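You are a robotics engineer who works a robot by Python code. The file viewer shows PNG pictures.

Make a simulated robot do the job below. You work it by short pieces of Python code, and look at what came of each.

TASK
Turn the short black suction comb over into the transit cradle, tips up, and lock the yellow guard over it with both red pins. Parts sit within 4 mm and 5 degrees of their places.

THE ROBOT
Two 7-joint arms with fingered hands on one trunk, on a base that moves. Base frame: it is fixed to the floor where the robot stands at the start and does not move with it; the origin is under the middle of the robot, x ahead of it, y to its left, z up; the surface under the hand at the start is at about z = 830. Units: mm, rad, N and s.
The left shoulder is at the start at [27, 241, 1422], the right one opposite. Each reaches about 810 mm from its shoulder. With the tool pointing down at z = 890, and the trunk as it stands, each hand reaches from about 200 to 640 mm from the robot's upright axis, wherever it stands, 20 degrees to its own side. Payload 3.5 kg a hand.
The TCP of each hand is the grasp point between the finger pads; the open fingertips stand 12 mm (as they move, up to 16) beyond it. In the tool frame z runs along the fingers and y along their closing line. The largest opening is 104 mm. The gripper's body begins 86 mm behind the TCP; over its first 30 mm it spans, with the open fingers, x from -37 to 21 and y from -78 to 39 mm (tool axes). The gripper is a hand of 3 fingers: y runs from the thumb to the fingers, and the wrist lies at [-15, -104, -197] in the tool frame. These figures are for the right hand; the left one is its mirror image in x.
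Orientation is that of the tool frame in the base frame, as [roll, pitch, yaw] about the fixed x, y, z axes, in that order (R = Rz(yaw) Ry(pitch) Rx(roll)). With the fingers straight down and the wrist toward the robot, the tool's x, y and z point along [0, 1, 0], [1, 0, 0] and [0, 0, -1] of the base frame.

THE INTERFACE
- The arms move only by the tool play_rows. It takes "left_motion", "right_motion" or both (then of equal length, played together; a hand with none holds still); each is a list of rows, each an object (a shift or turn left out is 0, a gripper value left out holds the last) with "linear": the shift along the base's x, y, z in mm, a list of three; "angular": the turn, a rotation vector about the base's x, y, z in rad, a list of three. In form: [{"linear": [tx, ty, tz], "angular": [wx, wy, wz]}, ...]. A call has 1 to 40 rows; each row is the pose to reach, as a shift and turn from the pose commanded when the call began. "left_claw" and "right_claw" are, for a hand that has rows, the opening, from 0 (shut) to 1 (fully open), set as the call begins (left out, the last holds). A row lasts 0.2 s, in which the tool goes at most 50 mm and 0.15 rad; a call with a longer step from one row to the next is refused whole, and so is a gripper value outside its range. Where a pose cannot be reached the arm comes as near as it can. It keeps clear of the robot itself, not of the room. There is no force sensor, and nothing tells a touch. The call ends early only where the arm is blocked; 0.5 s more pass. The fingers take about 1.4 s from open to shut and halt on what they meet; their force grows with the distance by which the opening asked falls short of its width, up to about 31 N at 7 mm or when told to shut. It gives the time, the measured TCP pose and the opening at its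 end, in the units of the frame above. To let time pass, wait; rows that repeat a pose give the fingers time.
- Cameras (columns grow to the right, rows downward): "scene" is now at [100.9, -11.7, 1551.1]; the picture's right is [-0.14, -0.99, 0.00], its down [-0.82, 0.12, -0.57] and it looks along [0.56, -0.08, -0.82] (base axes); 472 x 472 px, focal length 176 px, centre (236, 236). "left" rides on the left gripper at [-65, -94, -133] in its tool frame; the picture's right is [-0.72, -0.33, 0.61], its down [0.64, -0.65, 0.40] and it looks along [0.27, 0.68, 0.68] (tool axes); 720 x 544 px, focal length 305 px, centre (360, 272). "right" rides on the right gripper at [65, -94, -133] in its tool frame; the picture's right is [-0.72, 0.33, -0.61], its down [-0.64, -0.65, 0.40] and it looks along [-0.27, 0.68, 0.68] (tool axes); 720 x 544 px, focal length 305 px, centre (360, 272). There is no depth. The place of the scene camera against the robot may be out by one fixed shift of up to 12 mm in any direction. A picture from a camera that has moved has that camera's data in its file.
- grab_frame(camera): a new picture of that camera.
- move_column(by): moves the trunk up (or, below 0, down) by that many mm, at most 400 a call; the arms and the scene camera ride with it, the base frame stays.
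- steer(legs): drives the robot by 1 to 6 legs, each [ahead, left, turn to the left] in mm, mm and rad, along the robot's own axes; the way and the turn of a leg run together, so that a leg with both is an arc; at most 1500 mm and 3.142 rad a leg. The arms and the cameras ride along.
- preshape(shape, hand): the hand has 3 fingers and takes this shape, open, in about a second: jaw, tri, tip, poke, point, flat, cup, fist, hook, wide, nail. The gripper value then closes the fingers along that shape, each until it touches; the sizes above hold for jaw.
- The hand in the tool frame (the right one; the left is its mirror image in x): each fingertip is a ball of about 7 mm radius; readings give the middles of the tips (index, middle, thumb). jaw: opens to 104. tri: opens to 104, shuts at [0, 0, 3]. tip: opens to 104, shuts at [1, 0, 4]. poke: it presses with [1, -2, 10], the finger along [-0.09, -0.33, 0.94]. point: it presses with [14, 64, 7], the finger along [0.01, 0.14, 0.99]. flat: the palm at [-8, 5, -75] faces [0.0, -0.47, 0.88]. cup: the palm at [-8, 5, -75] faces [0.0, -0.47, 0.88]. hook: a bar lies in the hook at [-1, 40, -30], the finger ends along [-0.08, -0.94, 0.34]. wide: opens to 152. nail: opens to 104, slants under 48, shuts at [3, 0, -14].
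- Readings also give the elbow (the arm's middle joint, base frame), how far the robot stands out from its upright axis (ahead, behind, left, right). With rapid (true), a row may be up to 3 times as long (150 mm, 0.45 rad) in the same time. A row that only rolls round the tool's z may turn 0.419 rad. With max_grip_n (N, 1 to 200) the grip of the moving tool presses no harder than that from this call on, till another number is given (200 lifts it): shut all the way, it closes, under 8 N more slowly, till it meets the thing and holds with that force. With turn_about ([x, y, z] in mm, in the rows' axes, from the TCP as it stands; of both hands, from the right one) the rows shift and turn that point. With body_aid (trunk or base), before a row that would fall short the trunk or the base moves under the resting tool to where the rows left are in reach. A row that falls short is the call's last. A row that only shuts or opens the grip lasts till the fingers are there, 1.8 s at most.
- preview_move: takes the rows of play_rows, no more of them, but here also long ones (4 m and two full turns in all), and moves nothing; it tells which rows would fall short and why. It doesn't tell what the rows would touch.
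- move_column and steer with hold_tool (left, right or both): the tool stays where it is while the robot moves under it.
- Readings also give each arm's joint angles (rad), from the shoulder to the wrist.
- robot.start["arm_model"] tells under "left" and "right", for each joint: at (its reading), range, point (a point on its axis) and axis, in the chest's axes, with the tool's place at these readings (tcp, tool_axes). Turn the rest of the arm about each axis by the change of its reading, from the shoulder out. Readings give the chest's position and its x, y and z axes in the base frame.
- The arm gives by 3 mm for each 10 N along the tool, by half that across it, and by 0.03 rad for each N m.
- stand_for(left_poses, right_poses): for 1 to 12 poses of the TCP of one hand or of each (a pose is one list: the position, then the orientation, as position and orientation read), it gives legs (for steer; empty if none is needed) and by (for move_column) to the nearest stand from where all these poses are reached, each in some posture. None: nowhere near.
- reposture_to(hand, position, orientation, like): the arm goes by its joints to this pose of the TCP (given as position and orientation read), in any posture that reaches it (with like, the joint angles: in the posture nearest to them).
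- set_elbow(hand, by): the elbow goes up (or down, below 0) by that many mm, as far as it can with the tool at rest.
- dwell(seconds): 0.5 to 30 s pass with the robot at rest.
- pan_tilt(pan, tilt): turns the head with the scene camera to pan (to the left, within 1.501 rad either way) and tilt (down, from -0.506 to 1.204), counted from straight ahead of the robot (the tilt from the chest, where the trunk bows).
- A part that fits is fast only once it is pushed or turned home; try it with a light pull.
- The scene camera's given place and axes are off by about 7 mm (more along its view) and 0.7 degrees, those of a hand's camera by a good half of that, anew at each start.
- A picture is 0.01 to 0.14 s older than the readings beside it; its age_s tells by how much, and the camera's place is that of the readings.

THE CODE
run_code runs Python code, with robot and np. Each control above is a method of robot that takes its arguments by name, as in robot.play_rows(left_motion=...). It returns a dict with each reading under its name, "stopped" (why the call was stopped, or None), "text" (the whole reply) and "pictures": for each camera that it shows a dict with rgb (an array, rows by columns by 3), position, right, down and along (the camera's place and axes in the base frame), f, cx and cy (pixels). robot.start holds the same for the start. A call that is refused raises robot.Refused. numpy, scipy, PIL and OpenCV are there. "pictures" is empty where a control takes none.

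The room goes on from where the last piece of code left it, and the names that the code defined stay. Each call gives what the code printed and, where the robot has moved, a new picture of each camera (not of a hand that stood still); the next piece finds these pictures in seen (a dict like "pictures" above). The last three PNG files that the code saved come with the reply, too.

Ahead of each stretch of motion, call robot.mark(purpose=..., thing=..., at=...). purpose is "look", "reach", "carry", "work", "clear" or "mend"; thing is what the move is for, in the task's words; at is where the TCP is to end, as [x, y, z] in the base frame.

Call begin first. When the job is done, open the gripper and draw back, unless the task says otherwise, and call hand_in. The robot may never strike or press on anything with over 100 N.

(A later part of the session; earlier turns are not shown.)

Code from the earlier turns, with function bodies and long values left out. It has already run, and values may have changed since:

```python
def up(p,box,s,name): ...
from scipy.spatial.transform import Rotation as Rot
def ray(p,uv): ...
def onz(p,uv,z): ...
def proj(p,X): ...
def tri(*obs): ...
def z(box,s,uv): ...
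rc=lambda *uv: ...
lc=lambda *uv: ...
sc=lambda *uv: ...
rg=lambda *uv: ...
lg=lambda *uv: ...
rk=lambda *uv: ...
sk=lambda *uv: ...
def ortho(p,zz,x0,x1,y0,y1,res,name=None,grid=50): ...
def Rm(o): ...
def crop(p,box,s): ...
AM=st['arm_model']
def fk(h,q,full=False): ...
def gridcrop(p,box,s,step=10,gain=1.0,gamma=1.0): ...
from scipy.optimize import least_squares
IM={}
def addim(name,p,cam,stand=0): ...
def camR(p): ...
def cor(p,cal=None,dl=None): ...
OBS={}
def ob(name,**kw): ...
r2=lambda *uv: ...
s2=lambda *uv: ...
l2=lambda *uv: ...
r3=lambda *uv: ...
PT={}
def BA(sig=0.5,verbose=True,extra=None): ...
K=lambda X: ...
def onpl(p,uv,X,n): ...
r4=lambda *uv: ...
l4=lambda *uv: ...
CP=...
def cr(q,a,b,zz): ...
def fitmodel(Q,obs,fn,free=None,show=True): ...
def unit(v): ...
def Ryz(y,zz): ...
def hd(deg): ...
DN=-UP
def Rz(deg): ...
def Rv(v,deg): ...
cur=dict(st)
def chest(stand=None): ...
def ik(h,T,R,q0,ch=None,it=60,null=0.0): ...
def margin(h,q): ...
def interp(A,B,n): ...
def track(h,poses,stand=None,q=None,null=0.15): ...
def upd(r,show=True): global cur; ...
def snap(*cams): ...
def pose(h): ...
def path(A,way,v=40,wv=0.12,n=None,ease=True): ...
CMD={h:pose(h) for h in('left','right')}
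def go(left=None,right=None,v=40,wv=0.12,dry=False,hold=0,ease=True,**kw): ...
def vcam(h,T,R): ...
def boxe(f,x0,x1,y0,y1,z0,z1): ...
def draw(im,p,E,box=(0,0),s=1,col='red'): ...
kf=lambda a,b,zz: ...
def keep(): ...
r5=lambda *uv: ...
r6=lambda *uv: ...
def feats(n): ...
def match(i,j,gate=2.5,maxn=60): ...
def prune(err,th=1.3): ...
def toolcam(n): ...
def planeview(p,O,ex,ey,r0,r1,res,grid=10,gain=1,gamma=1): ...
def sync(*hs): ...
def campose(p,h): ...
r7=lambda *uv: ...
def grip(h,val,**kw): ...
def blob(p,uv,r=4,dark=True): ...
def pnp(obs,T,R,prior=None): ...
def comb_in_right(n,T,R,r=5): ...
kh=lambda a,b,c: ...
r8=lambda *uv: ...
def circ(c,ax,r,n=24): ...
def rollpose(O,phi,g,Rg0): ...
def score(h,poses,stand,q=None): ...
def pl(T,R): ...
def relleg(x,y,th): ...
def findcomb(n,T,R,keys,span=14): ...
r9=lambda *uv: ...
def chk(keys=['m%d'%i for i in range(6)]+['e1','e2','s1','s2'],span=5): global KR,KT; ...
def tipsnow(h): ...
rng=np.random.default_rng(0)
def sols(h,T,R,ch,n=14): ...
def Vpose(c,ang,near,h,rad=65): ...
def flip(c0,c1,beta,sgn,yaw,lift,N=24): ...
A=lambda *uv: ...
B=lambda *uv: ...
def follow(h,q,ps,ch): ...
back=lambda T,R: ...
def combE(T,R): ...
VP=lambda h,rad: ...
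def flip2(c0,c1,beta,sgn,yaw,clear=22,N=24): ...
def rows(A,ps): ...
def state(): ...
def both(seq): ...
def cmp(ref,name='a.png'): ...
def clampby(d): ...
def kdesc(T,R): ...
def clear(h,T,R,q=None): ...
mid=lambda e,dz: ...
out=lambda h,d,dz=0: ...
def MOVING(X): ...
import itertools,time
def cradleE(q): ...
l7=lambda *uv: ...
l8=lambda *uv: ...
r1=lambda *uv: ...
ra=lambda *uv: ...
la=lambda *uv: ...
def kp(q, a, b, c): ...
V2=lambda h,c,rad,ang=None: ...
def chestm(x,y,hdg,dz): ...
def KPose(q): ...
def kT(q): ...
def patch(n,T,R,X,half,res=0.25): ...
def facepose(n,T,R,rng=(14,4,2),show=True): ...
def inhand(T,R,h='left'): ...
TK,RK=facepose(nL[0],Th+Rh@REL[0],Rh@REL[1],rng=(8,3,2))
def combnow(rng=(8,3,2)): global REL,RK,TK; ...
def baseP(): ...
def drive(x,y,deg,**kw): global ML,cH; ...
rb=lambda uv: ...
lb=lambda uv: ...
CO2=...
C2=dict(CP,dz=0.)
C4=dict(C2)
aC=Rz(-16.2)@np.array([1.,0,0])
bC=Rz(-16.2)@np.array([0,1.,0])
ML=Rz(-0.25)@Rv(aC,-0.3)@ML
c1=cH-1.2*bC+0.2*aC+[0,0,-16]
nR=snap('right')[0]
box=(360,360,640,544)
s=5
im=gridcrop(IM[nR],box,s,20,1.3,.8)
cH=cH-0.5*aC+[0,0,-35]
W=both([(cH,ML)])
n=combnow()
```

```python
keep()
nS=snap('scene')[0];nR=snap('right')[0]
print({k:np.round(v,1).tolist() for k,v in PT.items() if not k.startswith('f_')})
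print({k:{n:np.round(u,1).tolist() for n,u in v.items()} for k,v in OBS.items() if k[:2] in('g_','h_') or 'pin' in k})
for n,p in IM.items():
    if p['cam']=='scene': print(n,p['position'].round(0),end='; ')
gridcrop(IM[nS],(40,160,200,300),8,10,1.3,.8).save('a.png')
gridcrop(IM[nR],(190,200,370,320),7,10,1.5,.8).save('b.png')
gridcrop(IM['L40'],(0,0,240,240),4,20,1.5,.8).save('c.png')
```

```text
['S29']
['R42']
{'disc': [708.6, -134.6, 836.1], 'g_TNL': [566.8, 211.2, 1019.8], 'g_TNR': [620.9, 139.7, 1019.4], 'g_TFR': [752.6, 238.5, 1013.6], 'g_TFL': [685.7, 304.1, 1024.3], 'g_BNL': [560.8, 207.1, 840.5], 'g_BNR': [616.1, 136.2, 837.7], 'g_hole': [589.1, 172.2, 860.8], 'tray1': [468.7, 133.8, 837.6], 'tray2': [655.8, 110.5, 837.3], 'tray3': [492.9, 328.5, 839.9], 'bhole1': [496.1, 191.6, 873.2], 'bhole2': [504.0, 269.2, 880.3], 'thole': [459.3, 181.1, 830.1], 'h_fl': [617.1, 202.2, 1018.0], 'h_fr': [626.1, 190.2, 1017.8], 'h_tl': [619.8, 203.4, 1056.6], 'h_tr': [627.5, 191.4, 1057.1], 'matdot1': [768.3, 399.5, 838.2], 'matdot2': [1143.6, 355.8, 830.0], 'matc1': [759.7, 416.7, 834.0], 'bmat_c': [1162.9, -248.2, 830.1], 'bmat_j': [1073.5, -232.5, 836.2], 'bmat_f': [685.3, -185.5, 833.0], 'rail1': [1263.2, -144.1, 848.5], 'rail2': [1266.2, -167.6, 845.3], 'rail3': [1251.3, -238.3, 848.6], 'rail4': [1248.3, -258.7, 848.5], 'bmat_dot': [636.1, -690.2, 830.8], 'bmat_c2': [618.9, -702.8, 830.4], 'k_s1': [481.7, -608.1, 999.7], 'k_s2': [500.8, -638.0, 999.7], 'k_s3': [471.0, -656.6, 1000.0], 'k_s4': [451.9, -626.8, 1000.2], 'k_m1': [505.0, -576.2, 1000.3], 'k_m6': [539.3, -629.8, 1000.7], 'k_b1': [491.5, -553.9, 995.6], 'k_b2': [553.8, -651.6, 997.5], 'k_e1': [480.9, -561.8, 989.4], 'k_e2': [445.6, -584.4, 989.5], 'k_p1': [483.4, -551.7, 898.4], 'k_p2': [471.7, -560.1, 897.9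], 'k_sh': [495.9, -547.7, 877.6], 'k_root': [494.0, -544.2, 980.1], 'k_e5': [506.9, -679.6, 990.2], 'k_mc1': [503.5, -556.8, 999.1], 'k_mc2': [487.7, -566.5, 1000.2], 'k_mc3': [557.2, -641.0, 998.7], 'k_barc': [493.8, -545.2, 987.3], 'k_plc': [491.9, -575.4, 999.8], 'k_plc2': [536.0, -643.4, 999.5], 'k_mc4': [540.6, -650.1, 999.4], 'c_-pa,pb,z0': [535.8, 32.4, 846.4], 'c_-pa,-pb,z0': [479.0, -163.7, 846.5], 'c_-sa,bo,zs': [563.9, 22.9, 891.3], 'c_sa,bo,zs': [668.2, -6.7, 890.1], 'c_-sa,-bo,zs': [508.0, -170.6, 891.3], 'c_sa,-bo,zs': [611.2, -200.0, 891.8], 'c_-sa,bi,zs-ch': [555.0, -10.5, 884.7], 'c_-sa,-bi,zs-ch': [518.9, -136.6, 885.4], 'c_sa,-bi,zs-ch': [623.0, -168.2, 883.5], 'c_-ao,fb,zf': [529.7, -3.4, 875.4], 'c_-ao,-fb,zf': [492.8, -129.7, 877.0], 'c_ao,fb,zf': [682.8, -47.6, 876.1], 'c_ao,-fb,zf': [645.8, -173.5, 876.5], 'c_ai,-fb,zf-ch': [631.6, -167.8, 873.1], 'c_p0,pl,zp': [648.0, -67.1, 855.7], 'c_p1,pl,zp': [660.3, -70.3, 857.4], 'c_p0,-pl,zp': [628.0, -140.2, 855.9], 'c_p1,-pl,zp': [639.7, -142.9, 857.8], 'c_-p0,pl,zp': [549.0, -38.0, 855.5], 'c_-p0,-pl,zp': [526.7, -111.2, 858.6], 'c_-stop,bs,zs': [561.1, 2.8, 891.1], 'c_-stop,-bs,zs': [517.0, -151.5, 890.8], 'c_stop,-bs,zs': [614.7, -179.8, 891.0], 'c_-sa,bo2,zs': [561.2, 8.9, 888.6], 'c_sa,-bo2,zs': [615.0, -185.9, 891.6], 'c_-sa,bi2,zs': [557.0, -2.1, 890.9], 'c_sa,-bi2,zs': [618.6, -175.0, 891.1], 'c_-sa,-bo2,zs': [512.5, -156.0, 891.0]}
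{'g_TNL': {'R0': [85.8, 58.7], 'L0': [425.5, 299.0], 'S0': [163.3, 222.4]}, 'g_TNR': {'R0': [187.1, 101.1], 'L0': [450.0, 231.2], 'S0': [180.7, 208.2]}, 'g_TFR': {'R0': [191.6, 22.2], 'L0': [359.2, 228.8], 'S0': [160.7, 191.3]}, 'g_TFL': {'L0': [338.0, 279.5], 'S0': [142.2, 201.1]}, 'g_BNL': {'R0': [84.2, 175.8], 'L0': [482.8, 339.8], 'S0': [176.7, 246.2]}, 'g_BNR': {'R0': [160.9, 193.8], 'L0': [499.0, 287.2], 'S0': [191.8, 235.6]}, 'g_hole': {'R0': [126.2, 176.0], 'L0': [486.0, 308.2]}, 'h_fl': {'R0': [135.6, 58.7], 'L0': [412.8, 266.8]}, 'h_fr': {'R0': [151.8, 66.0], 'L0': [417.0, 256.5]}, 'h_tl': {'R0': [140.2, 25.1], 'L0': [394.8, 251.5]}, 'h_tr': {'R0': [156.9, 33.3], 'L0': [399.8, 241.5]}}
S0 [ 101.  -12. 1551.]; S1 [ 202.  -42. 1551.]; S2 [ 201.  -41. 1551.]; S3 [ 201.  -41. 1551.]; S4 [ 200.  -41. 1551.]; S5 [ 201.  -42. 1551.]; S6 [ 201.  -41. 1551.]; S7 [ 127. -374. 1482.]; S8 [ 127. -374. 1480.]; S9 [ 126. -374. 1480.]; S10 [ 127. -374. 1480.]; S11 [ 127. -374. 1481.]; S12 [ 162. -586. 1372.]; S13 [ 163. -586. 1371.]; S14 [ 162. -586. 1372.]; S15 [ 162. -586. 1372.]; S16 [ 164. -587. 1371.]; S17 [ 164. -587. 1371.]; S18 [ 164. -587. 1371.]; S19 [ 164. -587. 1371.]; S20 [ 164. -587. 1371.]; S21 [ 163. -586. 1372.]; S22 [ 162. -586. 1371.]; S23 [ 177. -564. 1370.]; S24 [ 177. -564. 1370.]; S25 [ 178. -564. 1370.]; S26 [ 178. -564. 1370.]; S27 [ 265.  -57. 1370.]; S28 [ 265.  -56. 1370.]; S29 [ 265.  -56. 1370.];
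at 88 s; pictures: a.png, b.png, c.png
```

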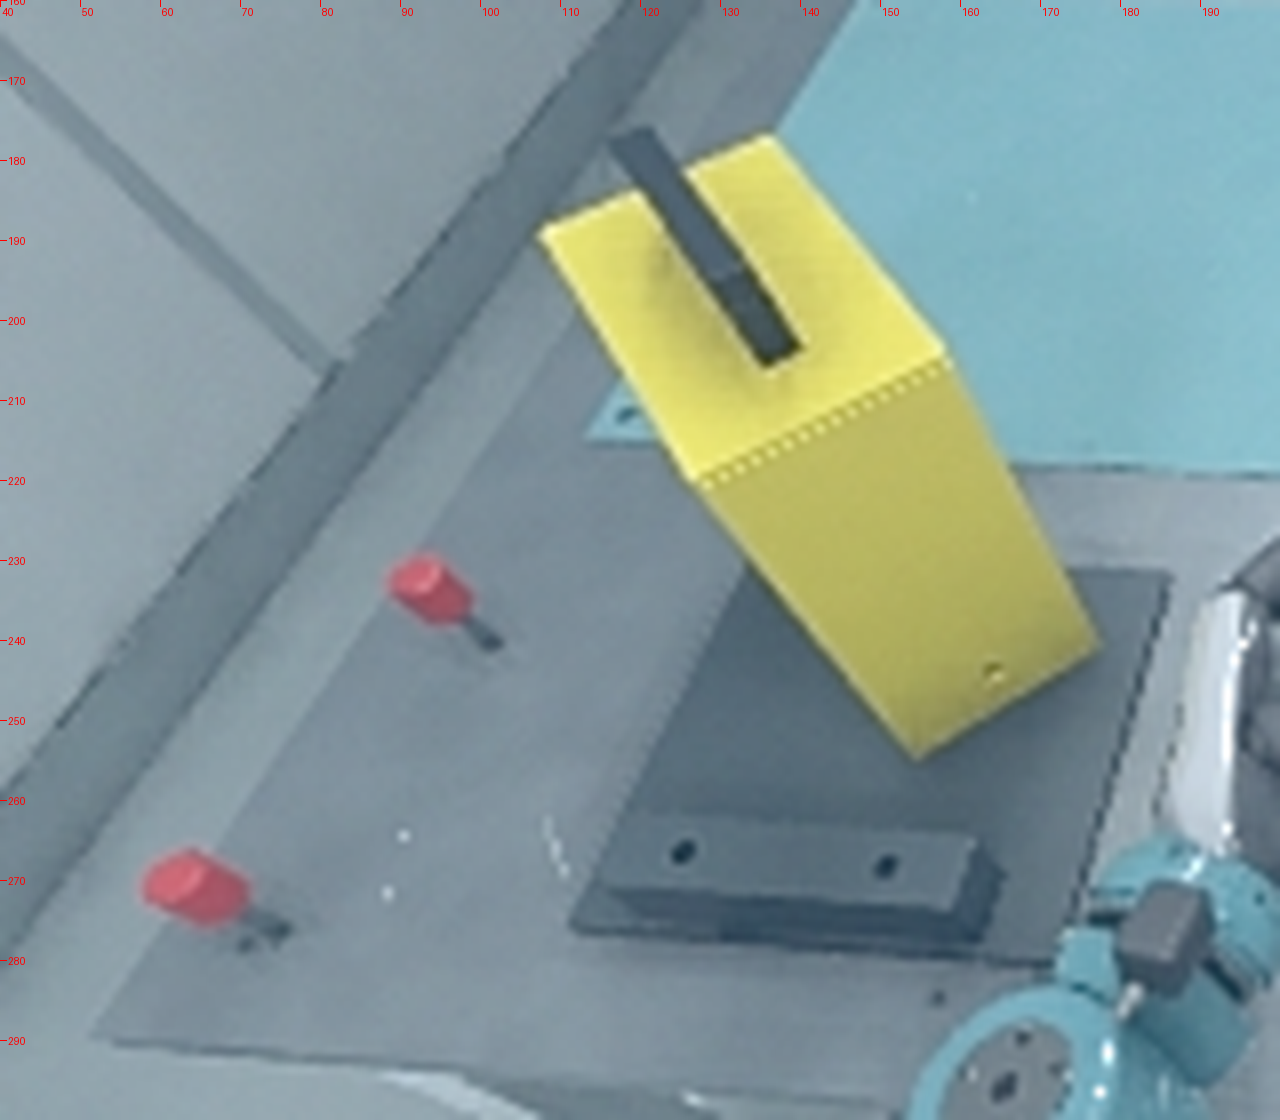

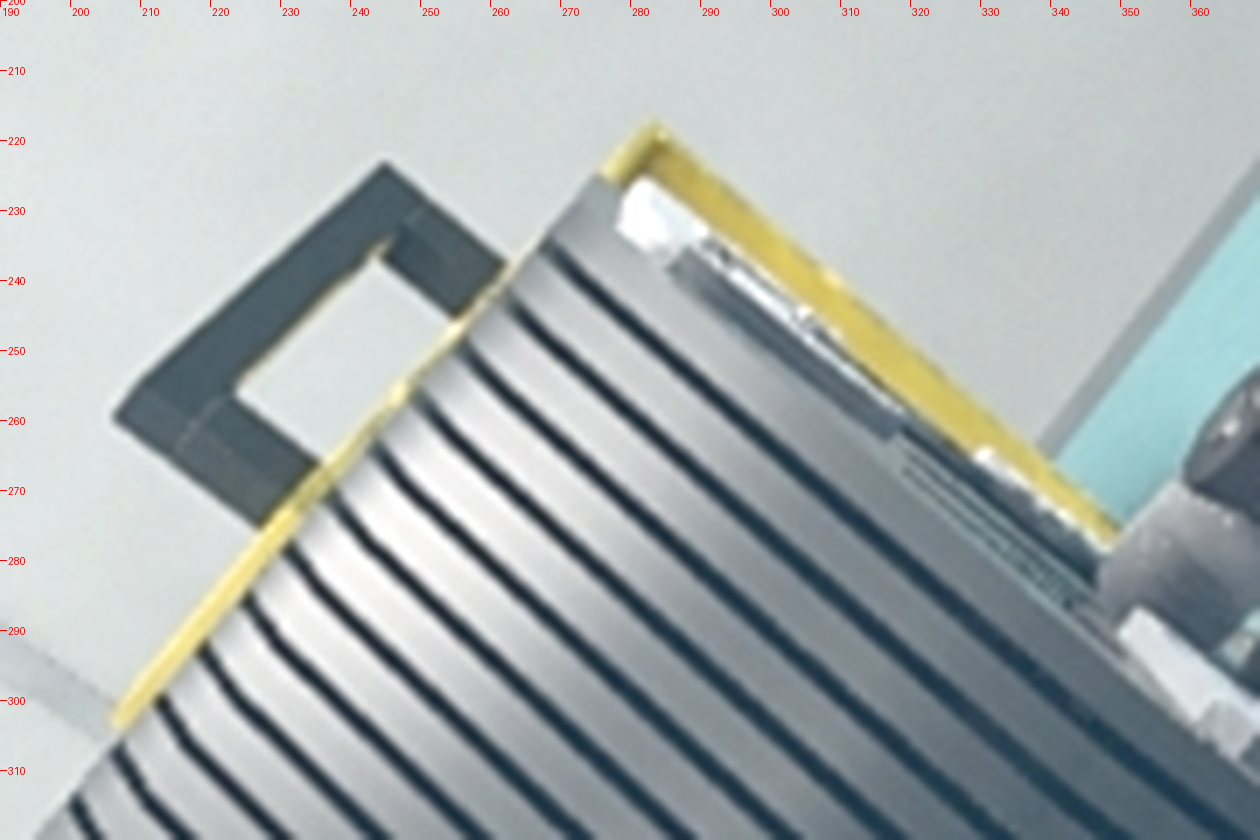

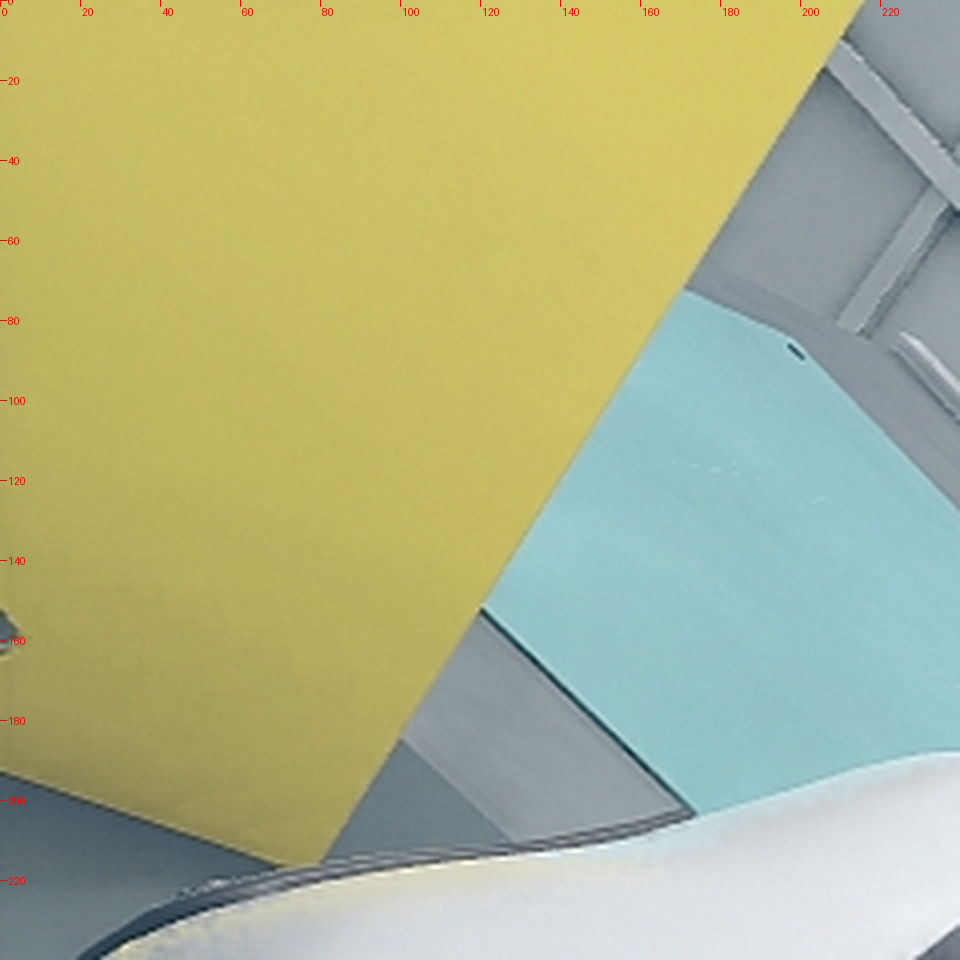

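```python
gridcrop(IM['L38'],(0,0,200,140),6,10,1.5,.8).save('a.png')
gridcrop(IM['L39'],(120,0,240,80),8,10,1.5,.8).save('b.png')
gridcrop(IM['S26'],(0,140,90,260),9,10,1.3,.8).save('c.png')
```

```text
at 88 s; pictures: a.png, b.png, c.png
```

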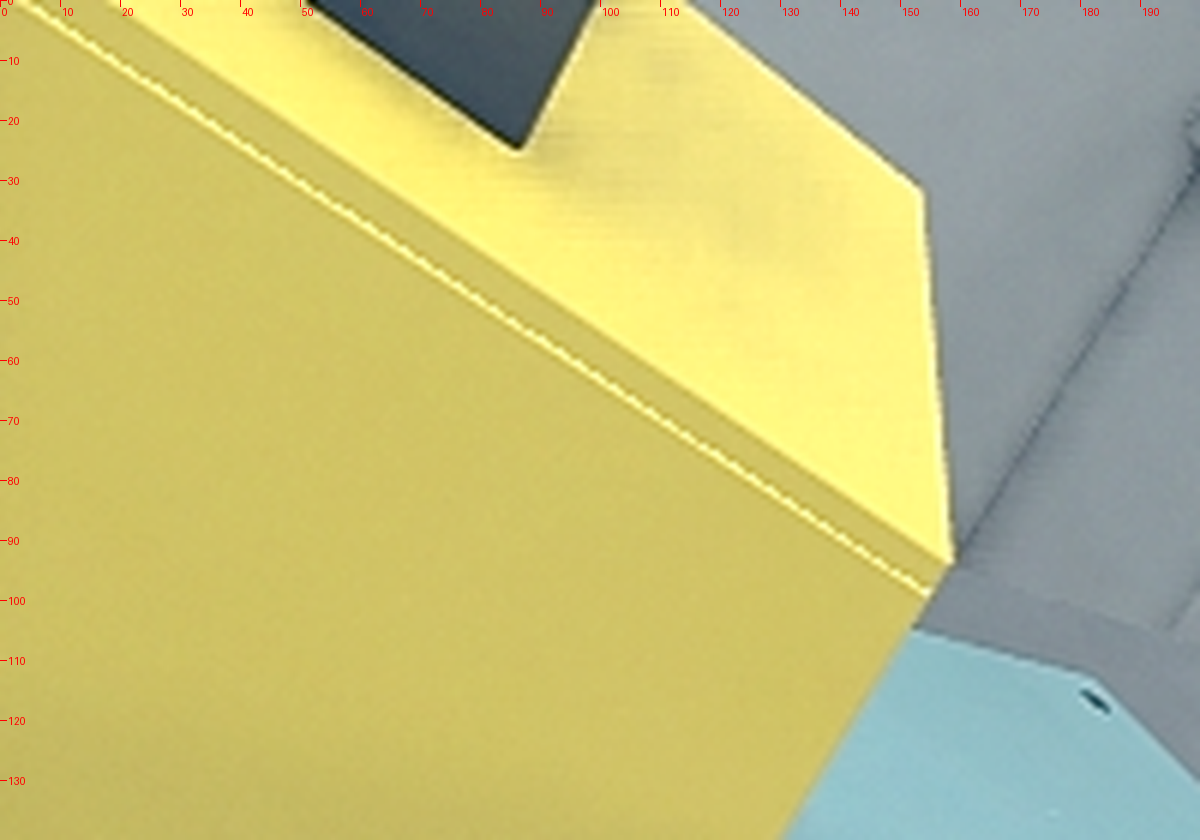

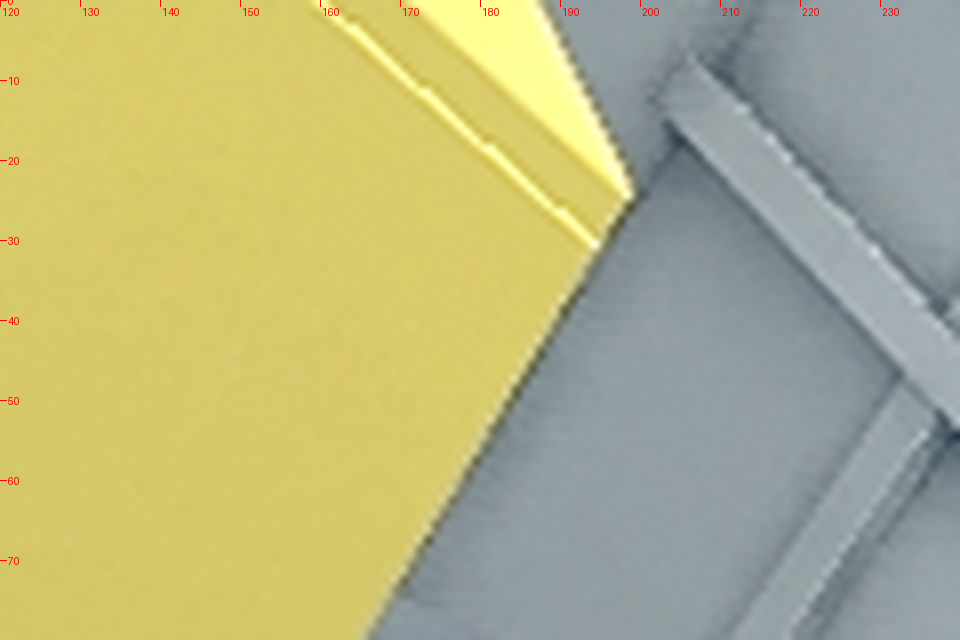

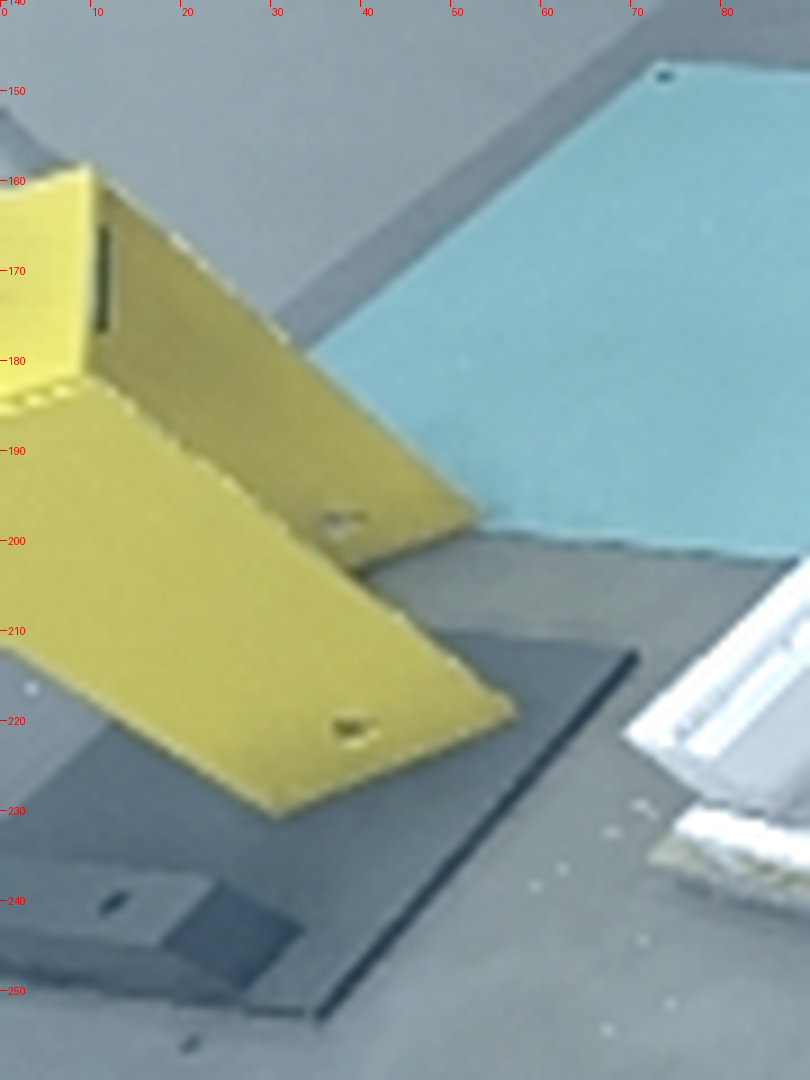

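```python
def gp(q,s,w,c): # s along span, w to the left, c up from the top plate's upper face
    return np.array([q['x'],q['y'],q['z']])+Rz(q['yaw'])@Rot.from_euler('xy',[q['rx'],q['ry']],degrees=True).as_matrix()@np.array([s,w,c])
GP=dict(x=655.,y=222.,z=1018.,yaw=37.,rx=0.,ry=1.5,hs=82.,hw=44.,H=180.,hl=42.,hh=7.5,zh=40.,zb=28.,tp=12.,ho=22.)
sb=lambda uv:z((40,160),8,uv);rb=lambda uv:z((190,200),7,uv);l8=lambda uv:z((0,0),6,uv);s6=lambda uv:z((0,140),9,uv)
GO=[('S29',sb((537,233)),'hs,hw,0'),('S29',sb((772,133)),'hs,-hw,0'),('S29',sb((946,352)),'-hs,-hw,0'),('S29',sb((692,482)),'-hs,hw,0'),('S29',sb((916,758)),'-hs,hw,-H'),('S29',sb((1100,648)),'-hs,-hw,-H'),('S29',sb((993,672)),'-hs,0,ho-H'),
('S29',sb((607,140)),'hl,hh,zh'),('S29',sb((650,125)),'hl,-hh,zh'),('S29',sb((707,281)),'-hl,hh,zh'),('S29',sb((745,265)),'-hl,-hh,zh'),('S29',sb((767,368)),'-hl,hh,0'),('S29',sb((803,348)),'-hl,-hh,0'),
('R42',rb((655,120)),'hs,-hw,0'),('R42',rb((385,161)),'hl,-hh,zh'),('R42',rb((111,415)),'-hl,hh,zh'),('R42',rb((140,383)),'-hl,-hh,zh'),('R42',rb((378,255)),'hl-tp,hh,zb'),('R42',rb((232,393)),'tp-hl,-hh,zb'),
('L38',l8((953,563)),'-hs,-hw,0'),('L38',l8((923,190)),'hs,-hw,0'),('L38',l8((521,151)),'-hl,-hh,0'),('L39',z((120,0),8,(634,197)),'-hs,-hw,0'),('L40',z((0,0),4,(316,869)),'-hs,-hw,-H'),
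('S26',s6((90,163)),'hs,-hw,0'),('S26',s6((517,712)),'-hs,-hw,-H'),('S26',s6((278,818)),'-hs,hw,-H'),('S26',s6((487,518)),'hs,-hw,-H'),('S26',s6((352,730)),'-hs,0,ho-H')]
nm_={'g_TNL':'-hs,hw,0','g_TNR':'-hs,-hw,0','g_TFR':'hs,-hw,0','g_TFL':'hs,hw,0','g_BNL':'-hs,hw,-H','g_BNR':'-hs,-hw,-H','g_hole':'-hs,0,ho-H','h_fl':'-hl,hh,0','h_fr':'-hl,-hh,0','h_tl':'-hl,hh,zh','h_tr':'-hl,-hh,zh'}
GO0=[(n,uv,e) for k,e in nm_.items() for n,uv in OBS[k].items()]
fitmodel(GP,GO+GO0,gp)
G2=dict(GP);fitmodel(G2,[o for o in GO if o[0]!='S26'],gp,['x','y','z','yaw','rx','ry'])
def guardE(q):
    f=lambda a,b,c:gp(q,a,b,c);g=q
    E=boxe(f,-g['hs'],g['hs'],-g['hw'],g['hw'],0,0)
    for s in(1,-1):
        E+=boxe(f,s*g['hs'],s*g['hs'],-g['hw'],g['hw'],-g['H'],0)+boxe(f,s*g['hl'],s*(g['hl']-g['tp']),-g['hh'],g['hh'],0,g['zb'])
        c=[f(s*g['hs'],4*np.cos(t),g['ho']-g['H']+4*np.sin(t)) for t in np.linspace(0,2*np.pi,13)];E+=list(zip(c,c[1:]))
    return E+boxe(f,-g['hl'],g['hl'],-g['hh'],g['hh'],g['zb'],g['zh'])
print(gp(G2,-G2['hs'],0,-G2['H']),gp(G2,G2['hs'],0,-G2['H']),gp(G2,0,0,G2['zh']))
```

```text
{'x': 659.7, 'y': 224.9, 'z': 1015.9, 'yaw': 36.9, 'rx': 0.2, 'ry': 1.8, 'hs': 82.1, 'hw': 44.7, 'H': 180.6, 'hl': 48.1, 'hh': 7.1, 'zh': 40.6, 'zb': 27.3, 'tp': 11.0, 'ho': 21.7}
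rms 0.83 [('L40', '-hs,-hw,-H', np.float64(3.0)), ('L39', '-hs,-hw,0', np.float64(2.1)), ('S0', '-hs,-hw,0', np.float64(1.7)), ('R42', '-hl,hh,zh', np.float64(1.4)), ('R42', '-hl,-hh,zh', np.float64(1.3)), ('S0', '-hs,hw,0', np.float64(1.2))]
{'x': 659.7, 'y': 224.9, 'z': 1016.1, 'yaw': 36.8, 'rx': 0.2, 'ry': 1.4, 'hs': 82.1, 'hw': 44.7, 'H': 180.6, 'hl': 48.1, 'hh': 7.1, 'zh': 40.6, 'zb': 27.3, 'tp': 11.0, 'ho': 21.7}
rms 0.83 [('L40', '-hs,-hw,-H', np.float64(2.2)), ('L38', 'hs,-hw,0', np.float64(1.3)), ('R42', '-hl,hh,zh', np.float64(1.3)), ('L39', '-hs,-hw,0', np.float64(1.2)), ('R42', '-hl,-hh,zh', np.float64(1.2)), ('S29', '-hl,hh,0', np.float64(0.9))]
[590.1 173.7 837.5] [721.4 272.1 833.6] [ 660.6  225.3 1056.6]
at 88 s; pictures: none, as the robot has not moved
```

```python
print(rng)
c39=cor('R39')
for uv in((545,655),(600,715),(648,662),(590,600),(692,703),(483,497)):
    X=onz(c39,z((480,400),8,uv),890.2);print(uv,Rz(16.3)@(X-[588.6,-91.3,0]))
c38=cor('L38')
for uv in((614,327),(655,292),(688,330),(648,364),(676,390),(711,433)):
    X=onz(c38,z((90,360),7,uv),889.9);print(uv,Rz(16.3)@(X-[586.8,-89,0]))
```

```text
Generator(PCG64)
(545, 655) [ 49.  -78.1 890.2]
(600, 715) [ 48.8 -82.7 890.2]
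(648, 662) [ 53.7 -82.9 890.2]
(590, 600) [ 54.  -78.1 890.2]
(692, 703) [ 53.8 -86.2 890.2]
(483, 497) [ 53.9 -68.8 890.2]
(614, 327) [-54.3  82.6 889.9]
(655, 292) [-49.2  82.8 889.9]
(688, 330) [-49.2  78.  889.9]
(648, 364) [-54.2  77.9 889.9]
(676, 390) [-53.9  74.3 889.9]
(711, 433) [-54.1  69.1 889.9]
at 88 s; pictures: none, as the robot has not moved
```

```python
print(chest(), cur['robot x, y, heading'])
print(AM['left']['range'])
gyaw=36.85
Tg=gp(GP,0,0,34);Rg=Ryz(hd(gyaw-90),DN)
cc=np.array([587.7,-89.6,0]);CY=-16.2
Tseat=cc+[0,0,845.5+180.6+34];Rseat=Ryz(hd(CY),DN)
TL,RL=pose('left');TR,RR=pose('right')
for dz in(-179,-69,0,60,120):
    ch=chestm(125,-55,5.2,dz);up=np.array([0,0,dz+179.])
    q=np.array(cur['left_joint angles']);A=(TL-35*RL[:,2]+up,RL)
    q,e,_=ik('left',*A,q,ch)
    print('dz',dz)
    for nm,B in(('above',(Tg+[0,0,70],Rg)),('grip',(Tg,Rg)),('lift',(Tg+[0,0,150],Rg)),('over',(Tseat+[0,0,185],Rseat)),('seat',(Tseat,Rseat))):
        q,mm,we,E=follow('left',q,interp(A,B,14),ch);A=B
        print('  ',nm,np.round(q,2).tolist(),'m %.2f e %.1f'%(mm,we),E[-1])
```

```text
(array([ 161.8,  -53. , 1243.2]), array([[ 1. , -0.1,  0.1],
       [ 0.1,  1. ,  0. ],
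       [-0.1,  0. ,  1. ]])) [126.6, -57.0, 0.092]
[[-1.15192, 2.96706], [-0.40143, 2.56563], [-2.56563, 2.56563], [0.03491, 2.51327], [-2.86234, 2.86234], [-2.00713, 2.00713], [-3.00197, 3.00197]]
dz -179
   above [1.74, 0.86, -1.42, 1.42, 1.87, -1.19, -0.48] m 0.34 e 0.0 [ 354.9  417.9 1260.3]
   grip [1.46, 0.86, -1.23, 1.46, 1.7, -1.16, -0.49] m 0.81 e 0.0 [ 352.1  418.3 1205.5]
   lift [1.78, 0.77, -1.2, 1.3, 1.81, -1.44, -0.43] m 0.57 e 0.0 [ 371.1  400.7 1277.2]
   over [2.17, 0.11, -1.48, 1.54, 1.49, -1.42, 1.12] m 0.52 e 0.0 [ 420.1  219.2 1388.6]
   seat [1.83, 0.14, -1.68, 1.78, 1.07, -1.29, 1.39] m 0.52 e 0.0 [ 453.9  229.8 1286. ]
dz -69
   above [1.36, 0.8, -1.28, 1.35, 1.72, -1.08, -0.58] m 0.54 e 0.0 [ 344.6  405.4 1303.7]
   grip [1.14, 0.75, -1.13, 1.28, 1.59, -1.04, -0.66] m 0.93 e 0.0 [ 340.5  392.6 1255.2]
   lift [1.42, 0.77, -1.09, 1.34, 1.66, -1.3, -0.51] m 0.70 e 0.0 [ 353.6  399.9 1321. ]
   over [1.82, 0.13, -1.51, 1.67, 1.18, -1.4, 1.21] m 0.54 e 0.0 [ 433.2  226.5 1416.5]
   seat [1.43, 0.13, -1.68, 1.66, 0.75, -1.25, 1.32] m 0.53 e 0.0 [ 434.4  225.5 1294.2]
dz 0
   above [1.14, 0.7, -1.12, 1.2, 1.61, -1.06, -0.71] m 0.63 e 0.0 [ 337.8  382.  1325.8]
   grip [0.98, 0.61, -1.01, 1.05, 1.53, -1.01, -0.85] m 0.95 e 0.0 [ 336.   358.9 1286.1]
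   lift [1.22, 0.71, -1.0, 1.27, 1.56, -1.24, -0.6] m 0.77 e 0.0 [ 343.   386.2 1348.8]
   over [1.55, 0.13, -1.46, 1.67, 0.95, -1.42, 1.17] m 0.53 e 0.0 [ 427.5  224.9 1413. ]
   seat [1.17, 0.11, -1.61, 1.51, 0.56, -1.18, 1.21] m 0.51 e 0.0 [ 402.1  216.  1298.4]
dz 60
   above [1.0, 0.62, -1.01, 1.08, 1.53, -1.02, -0.82] m 0.64 e 0.0 [ 335.7  362.3 1350.1]
   grip [0.9, 0.49, -0.91, 0.84, 1.49, -0.97, -1.03] m 0.81 e 0.0 [ 339.8  327.9 1318.9]
   lift [1.07, 0.67, -0.92, 1.23, 1.48, -1.19, -0.68] m 0.82 e 0.0 [ 337.3  375.7 1373. ]
   over [1.31, 0.12, -1.39, 1.66, 0.73, -1.44, 1.11] m 0.52 e 0.0 [ 417.9  221.3 1404.5]
   seat [0.98, 0.08, -1.54, 1.36, 0.4, -1.09, 1.12] m 0.48 e 0.0 [ 376.3  203.4 1310.6]
dz 120
   above [0.9, 0.5, -0.9, 0.89, 1.48, -0.99, -1.0] m 0.66 e 0.0 [ 338.   332.6 1380.7]
   grip [0.92, 0.27, -0.75, 0.36, 1.5, -0.93, -1.4] m 0.32 e 0.0 [ 366.3  270.  1375.8]
   lift [0.94, 0.59, -0.83, 1.13, 1.4, -1.14, -0.79] m 0.48 e 0.0 [ 333.   357.4 1399.8]
   over [1.06, 0.09, -1.29, 1.61, 0.5, -1.43, 0.99] m 0.50 e 0.0 [ 391.8  211.5 1396.8]
   seat [0.82, 0.01, -1.45, 1.15, 0.26, -0.96, 1.04] m 0.41 e 0.0 [ 348.4  181.5 1335.2]
at 88 s; pictures: none, as the robot has not moved
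```

```python
aC=hd(CY);bC=hd(CY+90)
cb=lambda a,b,zz: cc+a*aC+b*bC+np.array([0,0,zz])
# true commanded poses: take out the base reading's error
CM0={h:(cc+Rz(0.45)@(CMD[h][0]-cc)+np.array([-0.7,7.5,0]),Rz(0.45)@CMD[h][1]) for h in CMD}
for h in CM0:
    T,R=pose(h);print(h,R.T@(T-CM0[h][0]),Rot.from_matrix(R@CM0[h][1].T).as_rotvec()*1000)
def Rins(h,phi):
    s=1 if h=='right' else -1
    return Ryz(aC,s*bC*np.cos(np.radians(phi))+DN*np.sin(np.radians(phi)))
def slerp(A,B,t): return Rot.from_rotvec(Rot.from_matrix(B@A.T).as_rotvec()*t).as_matrix()@A
TL,RL=CM0['left'];TR,RR=CM0['right']
Tw=cb(15,-225,945);Rw=Rins('right',25)
c=vcam('right',Tw,Rw)
for nm,X in(('hole',cb(0,-100.7,867)),('slot near',cb(-49,-80,890)),('slot far',cb(49,-80,890)),('leg high',cb(-45,-82,1030))): print(nm,proj(c,X))
wL=[(TL-48*RL[:,2],RL),(np.array([522,45,1050.]),slerp(RL,Rg,.25)),(np.array([595,165,1122.]),slerp(RL,Rg,.75)),(Tg+[0,0,55],Rg)]
wR=[(TR-48*RR[:,2],RR),(cb(70,-160,955),slerp(RR,Rw,.3)),(Tw,Rw)]
for h,w in(('left',wL),('right',wR)):
    q=np.array(cur[h+'_joint angles']);ps=path(CM0[h],w,40,.12)
    for i,p in enumerate(ps):
        q,e,pts=ik(h,*p,q,it=12,null=.15)
        if i%2==0 or i==len(ps)-1: print(h,p[0],np.round(q,2).tolist(),'e%.1f'%e,'wrist',pts[5].round(),'elbow',pts[3].round())
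```

```text
left [  3.    5.2 -10.7] [15.7 -7.2  3.4]
right [  1.3   3.4 -19.8] [-15.8  -4.2 -20.9]
hole [256.4 407.1]
slot near [182.4 451.1]
slot far [256.1 343.1]
leg high [ -6.4 321.9]
left [552.8 -31.7 949.6] [0.05, 0.37, -0.8, 1.93, 2.05, 0.35, -0.23] e0.0 wrist [366.  91. 940.] elbow [159. 279. 952.]
left [528.3  19.1 982.4] [0.15, 0.71, -0.88, 2.17, 2.24, 0.44, -0.29] e0.0 wrist [351. 156. 983.] elbow [ 173.  371. 1000.]
left [ 522.8   35.2 1032.5] [0.56, 1.0, -1.15, 2.35, 2.55, 0.53, -0.43] e0.0 wrist [ 365.  192. 1054.] elbow [ 230.  436. 1081.]
left [ 522.8   54.1 1059. ] [1.06, 1.17, -1.49, 2.4, 2.77, 0.44, -0.52] e0.0 wrist [ 385.  224. 1105.] elbow [ 254.  465. 1161.]
left [ 531.1   78.3 1081. ] [1.87, 1.2, -2.16, 2.36, 2.81, 0.27, -0.45] e0.0 wrist [ 414.  254. 1154.] elbow [ 267.  472. 1252.]
left [ 548.7  106.9 1102. ] [2.34, 1.1, -2.5, 2.23, 2.57, 0.02, -0.18] e0.0 wrist [ 451.  280. 1204.] elbow [ 269.  461. 1317.]
left [ 573.1  138.3 1117.3] [2.17, 1.15, -2.15, 2.05, 2.15, -0.39, 0.08] e0.1 wrist [ 492.  302. 1247.] elbow [ 270.  465. 1297.]
left [ 598.1  168.7 1121.9] [1.94, 1.11, -1.79, 1.86, 2.08, -0.71, -0.08] e0.0 wrist [ 531.  315. 1278.] elbow [ 291.  459. 1278.]
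left [ 626.5  197.  1117.3] [1.83, 1.01, -1.62, 1.66, 2.01, -0.95, -0.27] e0.0 wrist [ 570.  319. 1296.] elbow [ 321.  444. 1270.]
left [ 654.6  220.6 1107.6] [1.77, 0.9, -1.52, 1.49, 1.92, -1.1, -0.45] e0.0 wrist [ 603.  319. 1302.] elbow [ 348.  425. 1264.]
left [ 660.7  225.5 1104.9] [1.75, 0.88, -1.48, 1.45, 1.89, -1.14, -0.49] e0.0 wrist [ 610.  318. 1302.] elbow [ 353.  421. 1260.]
right [ 615.5 -138.4  948. ] [1.15, 0.73, -1.81, 1.12, 0.36, 1.03, 2.35] e0.0 wrist [ 619. -362.  934.] elbow [ 425. -453. 1114.]
right [ 622.3 -212.8  950.7] [1.14, 0.88, -1.78, 1.11, 0.31, 1.09, 2.38] e0.0 wrist [ 610. -436.  946.] elbow [ 403. -488. 1127.]
right [ 607.8 -267.2  955. ] [1.1, 1.15, -1.72, 1.41, 0.33, 0.85, 2.29] e0.0 wrist [ 553. -483.  975.] elbow [ 349. -543. 1157.]
right [ 587.4 -291.9  954. ] [0.96, 1.36, -1.6, 1.7, 0.5, 0.57, 2.05] e0.0 wrist [ 490. -489.  996.] elbow [ 297. -572. 1181.]
right [ 557.6 -307.6  949.5] [0.7, 1.52, -1.45, 1.98, 1.12, 0.42, 1.35] e0.0 wrist [ 423. -475. 1011.] elbow [ 257. -587. 1207.]
right [ 539.3 -309.9  945. ] [0.6, 1.57, -1.43, 2.11, 1.57, 0.48, 0.84] e0.0 wrist [ 387. -459. 1015.] elbow [ 247. -590. 1218.]
at 88 s; pictures: none, as the robot has not moved
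```

```python
def fkb(h,q,ch=None):
    c,C=ch or chest();t,r=fk(h,q);return C@t+c,C@r
def handpts(h,T,R,w=50):
    m=1 if h=='right' else -1
    P=[(6,w/2+7,4,8),(-11,w/2+7,4,8),(0,-w/2-7,3,8),(8,w/2+20,-25,10),(-12,w/2+20,-25,10),(0,-w/2-18,-30,11),(12,50,-55,12),(-16,50,-55,12),(0,-50,-65,16),(0,20,-90,22),(-15,20,-90,22),(-8,-55,-100,28),(-8,-20,-115,28),(-12,-75,-150,36),(-15,-104,-197,46),(65,-94,-133,20)]
    return [(T+R@np.array([m*x,y,zz]),r) for x,y,zz,r in P]
def dbox(X,O,R,lo,hi):
    p=R.T@(X-O);return np.linalg.norm(np.maximum(0,np.maximum(np.array(lo)-p,p-np.array(hi))))
def obst(X,guard='tray'):
    Rc=Rz(CY);d={'comb':dbox(X,cc,Rc,(-65,-64,845),(65,64,1016)),'cradle':dbox(X,cc,Rc,(-84,-102,830),(84,102,891)),'table':X[2]-830 if X[0]>380+0.128*X[1] else 999,'block':dbox(X,np.zeros(3),np.eye(3),(470,160,830),(520,295,873))}
    O,Rr=(gp(GP,0,0,0),Rz(GP['yaw'])) if guard=='tray' else (cc+[0,0,1026],Rz(CY+90))
    d['guard']=dbox(X,O,Rr,(-83,-45,-181),(83,45,0));d['handle']=dbox(X,O,Rr,(-48,-7,0),(48,7,41))
    return d
def minclear(h,T,R,w=50,guard='tray',skip=()):
    best=(999,'')
    for i,(X,r) in enumerate(handpts(h,T,R,w)):
        for k,v in obst(X,guard).items():
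            if k not in skip and v-r<best[0]: best=(round(v-r),k,i)
    return best
q0=np.array(cur['left_joint angles'])
q1,_,_=ik('left',TL-48*RL[:,2],RL,q0,null=.1)
qe,_,_=ik('left',Tg+[0,0,55],Rg,np.array([1.6,.85,-1.35,1.45,1.85,-1.15,-.5]),null=.1)
qm,_,_=ik('left',np.array([535,25,1050.]),slerp(RL,Rg,.4),(q1*.6+qe*.4),null=0)
print(q1.round(2),qm.round(2),qe.round(2))
for t in np.linspace(0,1,11):
    q=q1+(qe-q1)*t;T,R=fkb('left',q);print(round(t,1),T,round(np.degrees(Rot.from_matrix(R@RL.T).magnitude())),minclear('left',T,R))
```

```text
[ 0.   0.5 -0.8  2.   2.   0.3 -0.1] [ 1.7  1.  -2.1  2.3  2.7  0.5 -0.4] [ 1.6  0.9 -1.3  1.4  1.8 -1.2 -0.5]
0.0 [539.4  -6.7 950.2] 0 (14, 'comb', 1)
0.1 [550.6 -30.3 967. ] 15 (-8, 'comb', 0)
0.2 [558.9 -44.  976.7] 30 (-8, 'comb', 0)
0.3 [567.8 -46.4 981.1] 44 (-10, 'comb', 3)
0.4 [579.2 -36.7 983. ] 57 (-8, 'comb', 0)
0.5 [594.2 -14.8 985.7] 70 (-8, 'comb', 0)
0.6 [612.   18.2 992.9] 81 (17, 'handle', 14)
0.7 [ 630.7   61.1 1007.4] 92 (17, 'handle', 11)
0.8 [ 647.2  111.6 1030.9] 101 (1, 'guard', 2)
0.9 [ 658.2  167.3 1063.8] 110 (-1, 'handle', 2)
1.0 [ 660.6  225.4 1104.9] 116 (43, 'handle', 1)
at 88 s; pictures: none, as the robot has not moved
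```

```python
from scipy.interpolate import CubicSpline
def jplan(h,qa,qb,need=25,w=50,guard='tray',K=3,ch=None,N=17,ends=(True,True),skip=(),wT=0.002,extra=None):
    ts=np.linspace(0,1,N);lim=np.array(AM[h]['range']);ch=ch or chest()
    Bs=np.array([np.sin((k+1)*np.pi*ts) for k in range(K)]).T
    def Q(x): return qa+(qb-qa)*ts[:,None]+Bs@x.reshape(K,7)
    def dist(T,R): return np.array([min(v for k,v in obst(X,guard).items() if k not in skip)-r for X,r in handpts(h,T,R,w)+(extra(T,R) if extra else [])])
    d0=dist(*fkb(h,qa,ch));d1=dist(*fkb(h,qb,ch))
    def f(x):
        q=Q(x);r=[np.diff(q,axis=0).ravel()*3];Ts=[]
        for t,qq in zip(ts,q):
            T,R=fkb(h,qq,ch);Ts.append(T);nd=np.minimum(need,np.minimum(d0+t*150,d1+(1-t)*150))
            r.append(np.maximum(0,nd-dist(T,R))*.3)
        r.append(np.diff(Ts,axis=0).ravel()*wT*3);r.append((np.maximum(0,lim[:,0]+.25-q)+np.maximum(0,q-lim[:,1]+.25)).ravel()*5)
        return np.concatenate(r)
    x0=np.zeros(K*7) if ends is None or len(ends)==2 else np.array(ends)
    s=least_squares(f,x0,max_nfev=25,diff_step=1e-4);return Q(s.x),s.x
x0=np.zeros(21);x0[:7]=(np.array([0.9,1.05,-1.25,2.2,2.3,-0.1,-0.2])-(q1+qe)/2)
t0=time.time();QQ,xs=jplan('left',q1,qe,ends=x0);print(time.time()-t0)
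for q in QQ:
    T,R=fkb('left',q);print(T,np.round(q,2).tolist(),round(np.degrees(Rot.from_matrix(R@RL.T).magnitude())),minclear('left',T,R))
```

```text
31.134082555770874
[539.4  -6.7 950.2] [0.02, 0.47, -0.78, 1.99, 1.99, 0.35, -0.14] 0 (14, 'comb', 1)
[534.1   5.1 965. ] [0.04, 0.54, -0.82, 2.06, 1.96, 0.43, -0.21] 9 (23, 'comb', 0)
[529.3  13.3 981.3] [0.08, 0.62, -0.86, 2.12, 1.94, 0.48, -0.28] 17 (28, 'comb', 0)
[526.1  15.7 998.4] [0.14, 0.69, -0.9, 2.17, 1.92, 0.49, -0.34] 25 (27, 'comb', 0)
[ 524.8   12.6 1014.8] [0.23, 0.76, -0.94, 2.2, 1.92, 0.44, -0.4] 34 (25, 'comb', 0)
[ 525.1    7.4 1029.3] [0.35, 0.83, -0.98, 2.2, 1.92, 0.34, -0.44] 45 (27, 'comb', 1)
[ 527.     4.5 1041.5] [0.49, 0.88, -1.01, 2.2, 1.93, 0.21, -0.47] 56 (33, 'comb', 2)
[ 531.2    7.  1052.5] [0.64, 0.93, -1.04, 2.18, 1.93, 0.05, -0.49] 67 (33, 'comb', 2)
[ 538.3   15.9 1063.2] [0.78, 0.96, -1.06, 2.15, 1.93, -0.12, -0.5] 78 (40, 'comb', 2)
[ 548.9   29.8 1073.9] [0.92, 0.99, -1.07, 2.12, 1.92, -0.27, -0.5] 87 (57, 'comb', 2)
[ 563.    47.2 1083.9] [1.04, 1.0, -1.08, 2.07, 1.89, -0.41, -0.49] 95 (80, 'comb', 2)
[ 580.5   67.1 1091.7] [1.15, 0.99, -1.09, 2.01, 1.86, -0.54, -0.47] 101 (84, 'guard', 2)
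[ 600.4   90.  1096.3] [1.24, 0.98, -1.11, 1.94, 1.84, -0.66, -0.46] 106 (67, 'guard', 2)
[ 621.1  117.  1097.6] [1.34, 0.96, -1.14, 1.84, 1.81, -0.79, -0.46] 109 (50, 'handle', 2)
[ 639.8  149.  1097.2] [1.43, 0.93, -1.18, 1.73, 1.8, -0.92, -0.45] 112 (25, 'handle', 2)
[ 653.6  185.8 1098.3] [1.53, 0.9, -1.24, 1.59, 1.79, -1.07, -0.46] 114 (26, 'handle', 2)
[ 660.6  225.4 1104.9] [1.63, 0.87, -1.3, 1.45, 1.79, -1.22, -0.46] 116 (43, 'handle', 1)
at 88 s; pictures: none, as the robot has not moved
```

```python
CMD.update(CM0)
def playp(ps,dry=False,**kw):
    n=max(len(p) for p in ps.values())
    for h in ps: ps[h]=list(ps[h])+[ps[h][-1]]*(n-len(ps[h]))
    arg={h+'_motion':rows(CMD[h],ps[h]) for h in ps}
    if dry:
        r=robot.preview_move(**arg);print(n,'rows:',r['text'][:600]);return r
    r=robot.play_rows(**arg,**kw);nm=upd(r)
    for h in ps:
        CMD[h]=ps[h][-1];T,R=pose(h)
        print(' ',h,'off',T-CMD[h][0],'mrad',Rot.from_matrix(R@CMD[h][1].T).as_rotvec()*1000)
    if r.get('stopped'): print(r['text'])
    return nm
outs=[4,9,15,24,38]
PL=[(TL-d*RL[:,2],RL) for d in outs];PR=[(TR-d*RR[:,2],RR) for d in outs]
wl=[fkb('left',q) for q in QQ[[1,3,5,7,9,11,13,15]]]+[(Tg+[0,0,55],Rg)]
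PL+=path(PL[-1],wl,42,.14)
PR+=path(PR[-1],[(cb(66,-150,953),slerp(RR,Rw,.15)),(Tw,Rw)],30,.09,n=len(PL)-5)
print(len(PL),[minclear('right',*p)[0] for p in PR],[minclear('left',*p)[0] for p in PL])
r=playp({'left':PL,'right':PR},dry=True)
```

```text
25 [-8, -8, -8, -8, -2, 0, 4, 13, 29, 43, 50, 57, 64, 71, 78, 84, 90, 96, 99, 99, 98, 97, 97, 96, 95] [-8, -8, -8, -3, 7, 16, 25, 28, 26, 24, 25, 30, 34, 33, 34, 40, 54, 73, 88, 67, 48, 24, 26, 36, 43]
25 rows: every row is in reach
left fingertips at the last pose, as now bent (base frame): [[679.0, 191.0, 1100.0], [692.0, 199.0, 1100.0], [641.0, 262.0, 1102.0]]
right fingertips at the last pose, as now bent (base frame): [[577.0, -315.0, 949.0], [578.0, -322.0, 935.0], [499.0, -299.0, 938.0]]
at 88 s; pictures: scene
```

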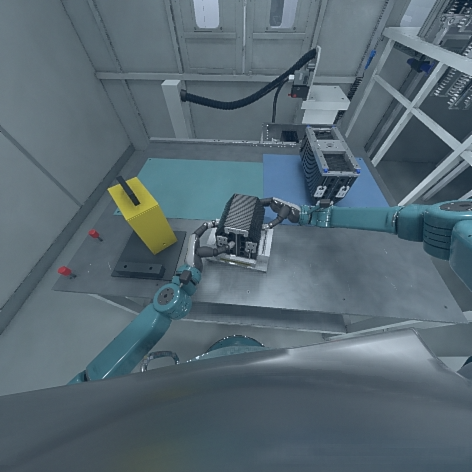

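```python
outs=[4,9,15,24,37,48]
PL=[(TL-d*RL[:,2],RL) for d in outs];PR=[(TR-d*RR[:,2],RR) for d in outs]
robot.mark(purpose='clear',thing='short black suction comb',at=[float(x) for x in PL[-1][0]])
playp({'left':PL,'right':PR})
sync()
robot.mark(purpose='reach',thing='yellow guard',at=[float(x) for x in Tg])
PL=path(CMD['left'],wl,45,.145)
PR=path(CMD['right'],[(cb(70,-150,953),slerp(RR,Rw,.15)),(Tw,Rw)],30,.09,n=len(PL))
print(len(PL),[minclear('right',*p)[0] for p in PR],[minclear('left',*p)[0] for p in PL])
playp({'left':PL,'right':PR})
```

```text
t 89.6 stopped None []
  left [540.9, -6.0, 948.4] [-2.068, 1.54, -3.139] w 50.4 q [-0.037, 0.408, -0.696, 1.986, 2.049, 0.271, -0.25]
  right [625.9, -165.0, 948.3] [-1.304, -1.531, 0.232] w 50.6 q [1.162, 0.738, -1.833, 1.031, 0.363, 1.119, 2.382]
  left off [ 1.4  0.7 -1.7] mrad [ 5.9 -5.7 -2.3]
  right off [-0.6  0.3  0.4] mrad [-3.3  2.2 -3.1]
19 [6, 11, 23, 40, 47, 54, 62, 69, 75, 82, 88, 94, 100, 99, 98, 98, 97, 96, 95] [20, 26, 28, 25, 25, 26, 32, 34, 33, 36, 48, 66, 93, 71, 53, 26, 26, 35, 43]
t 94.5 stopped None []
  left [659.8, 222.9, 1106.4] [3.139, 0.003, 0.646] w 50.2 q [1.695, 0.876, -1.408, 1.456, 1.848, -1.168, -0.468]
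  right [539.9, -310.5, 944.3] [-3.138, -1.131, 1.286] w 50.6 q [0.838, 1.567, -1.669, 2.101, 1.569, 0.473, 0.848]
  left off [-0.9 -2.6  1.5] mrad [-3.9  0.8  2.9]
  right off [ 0.6 -0.6 -0.7] mrad [-2.9  2.4  1.2]
at 95 s; pictures: scene, right, left
```

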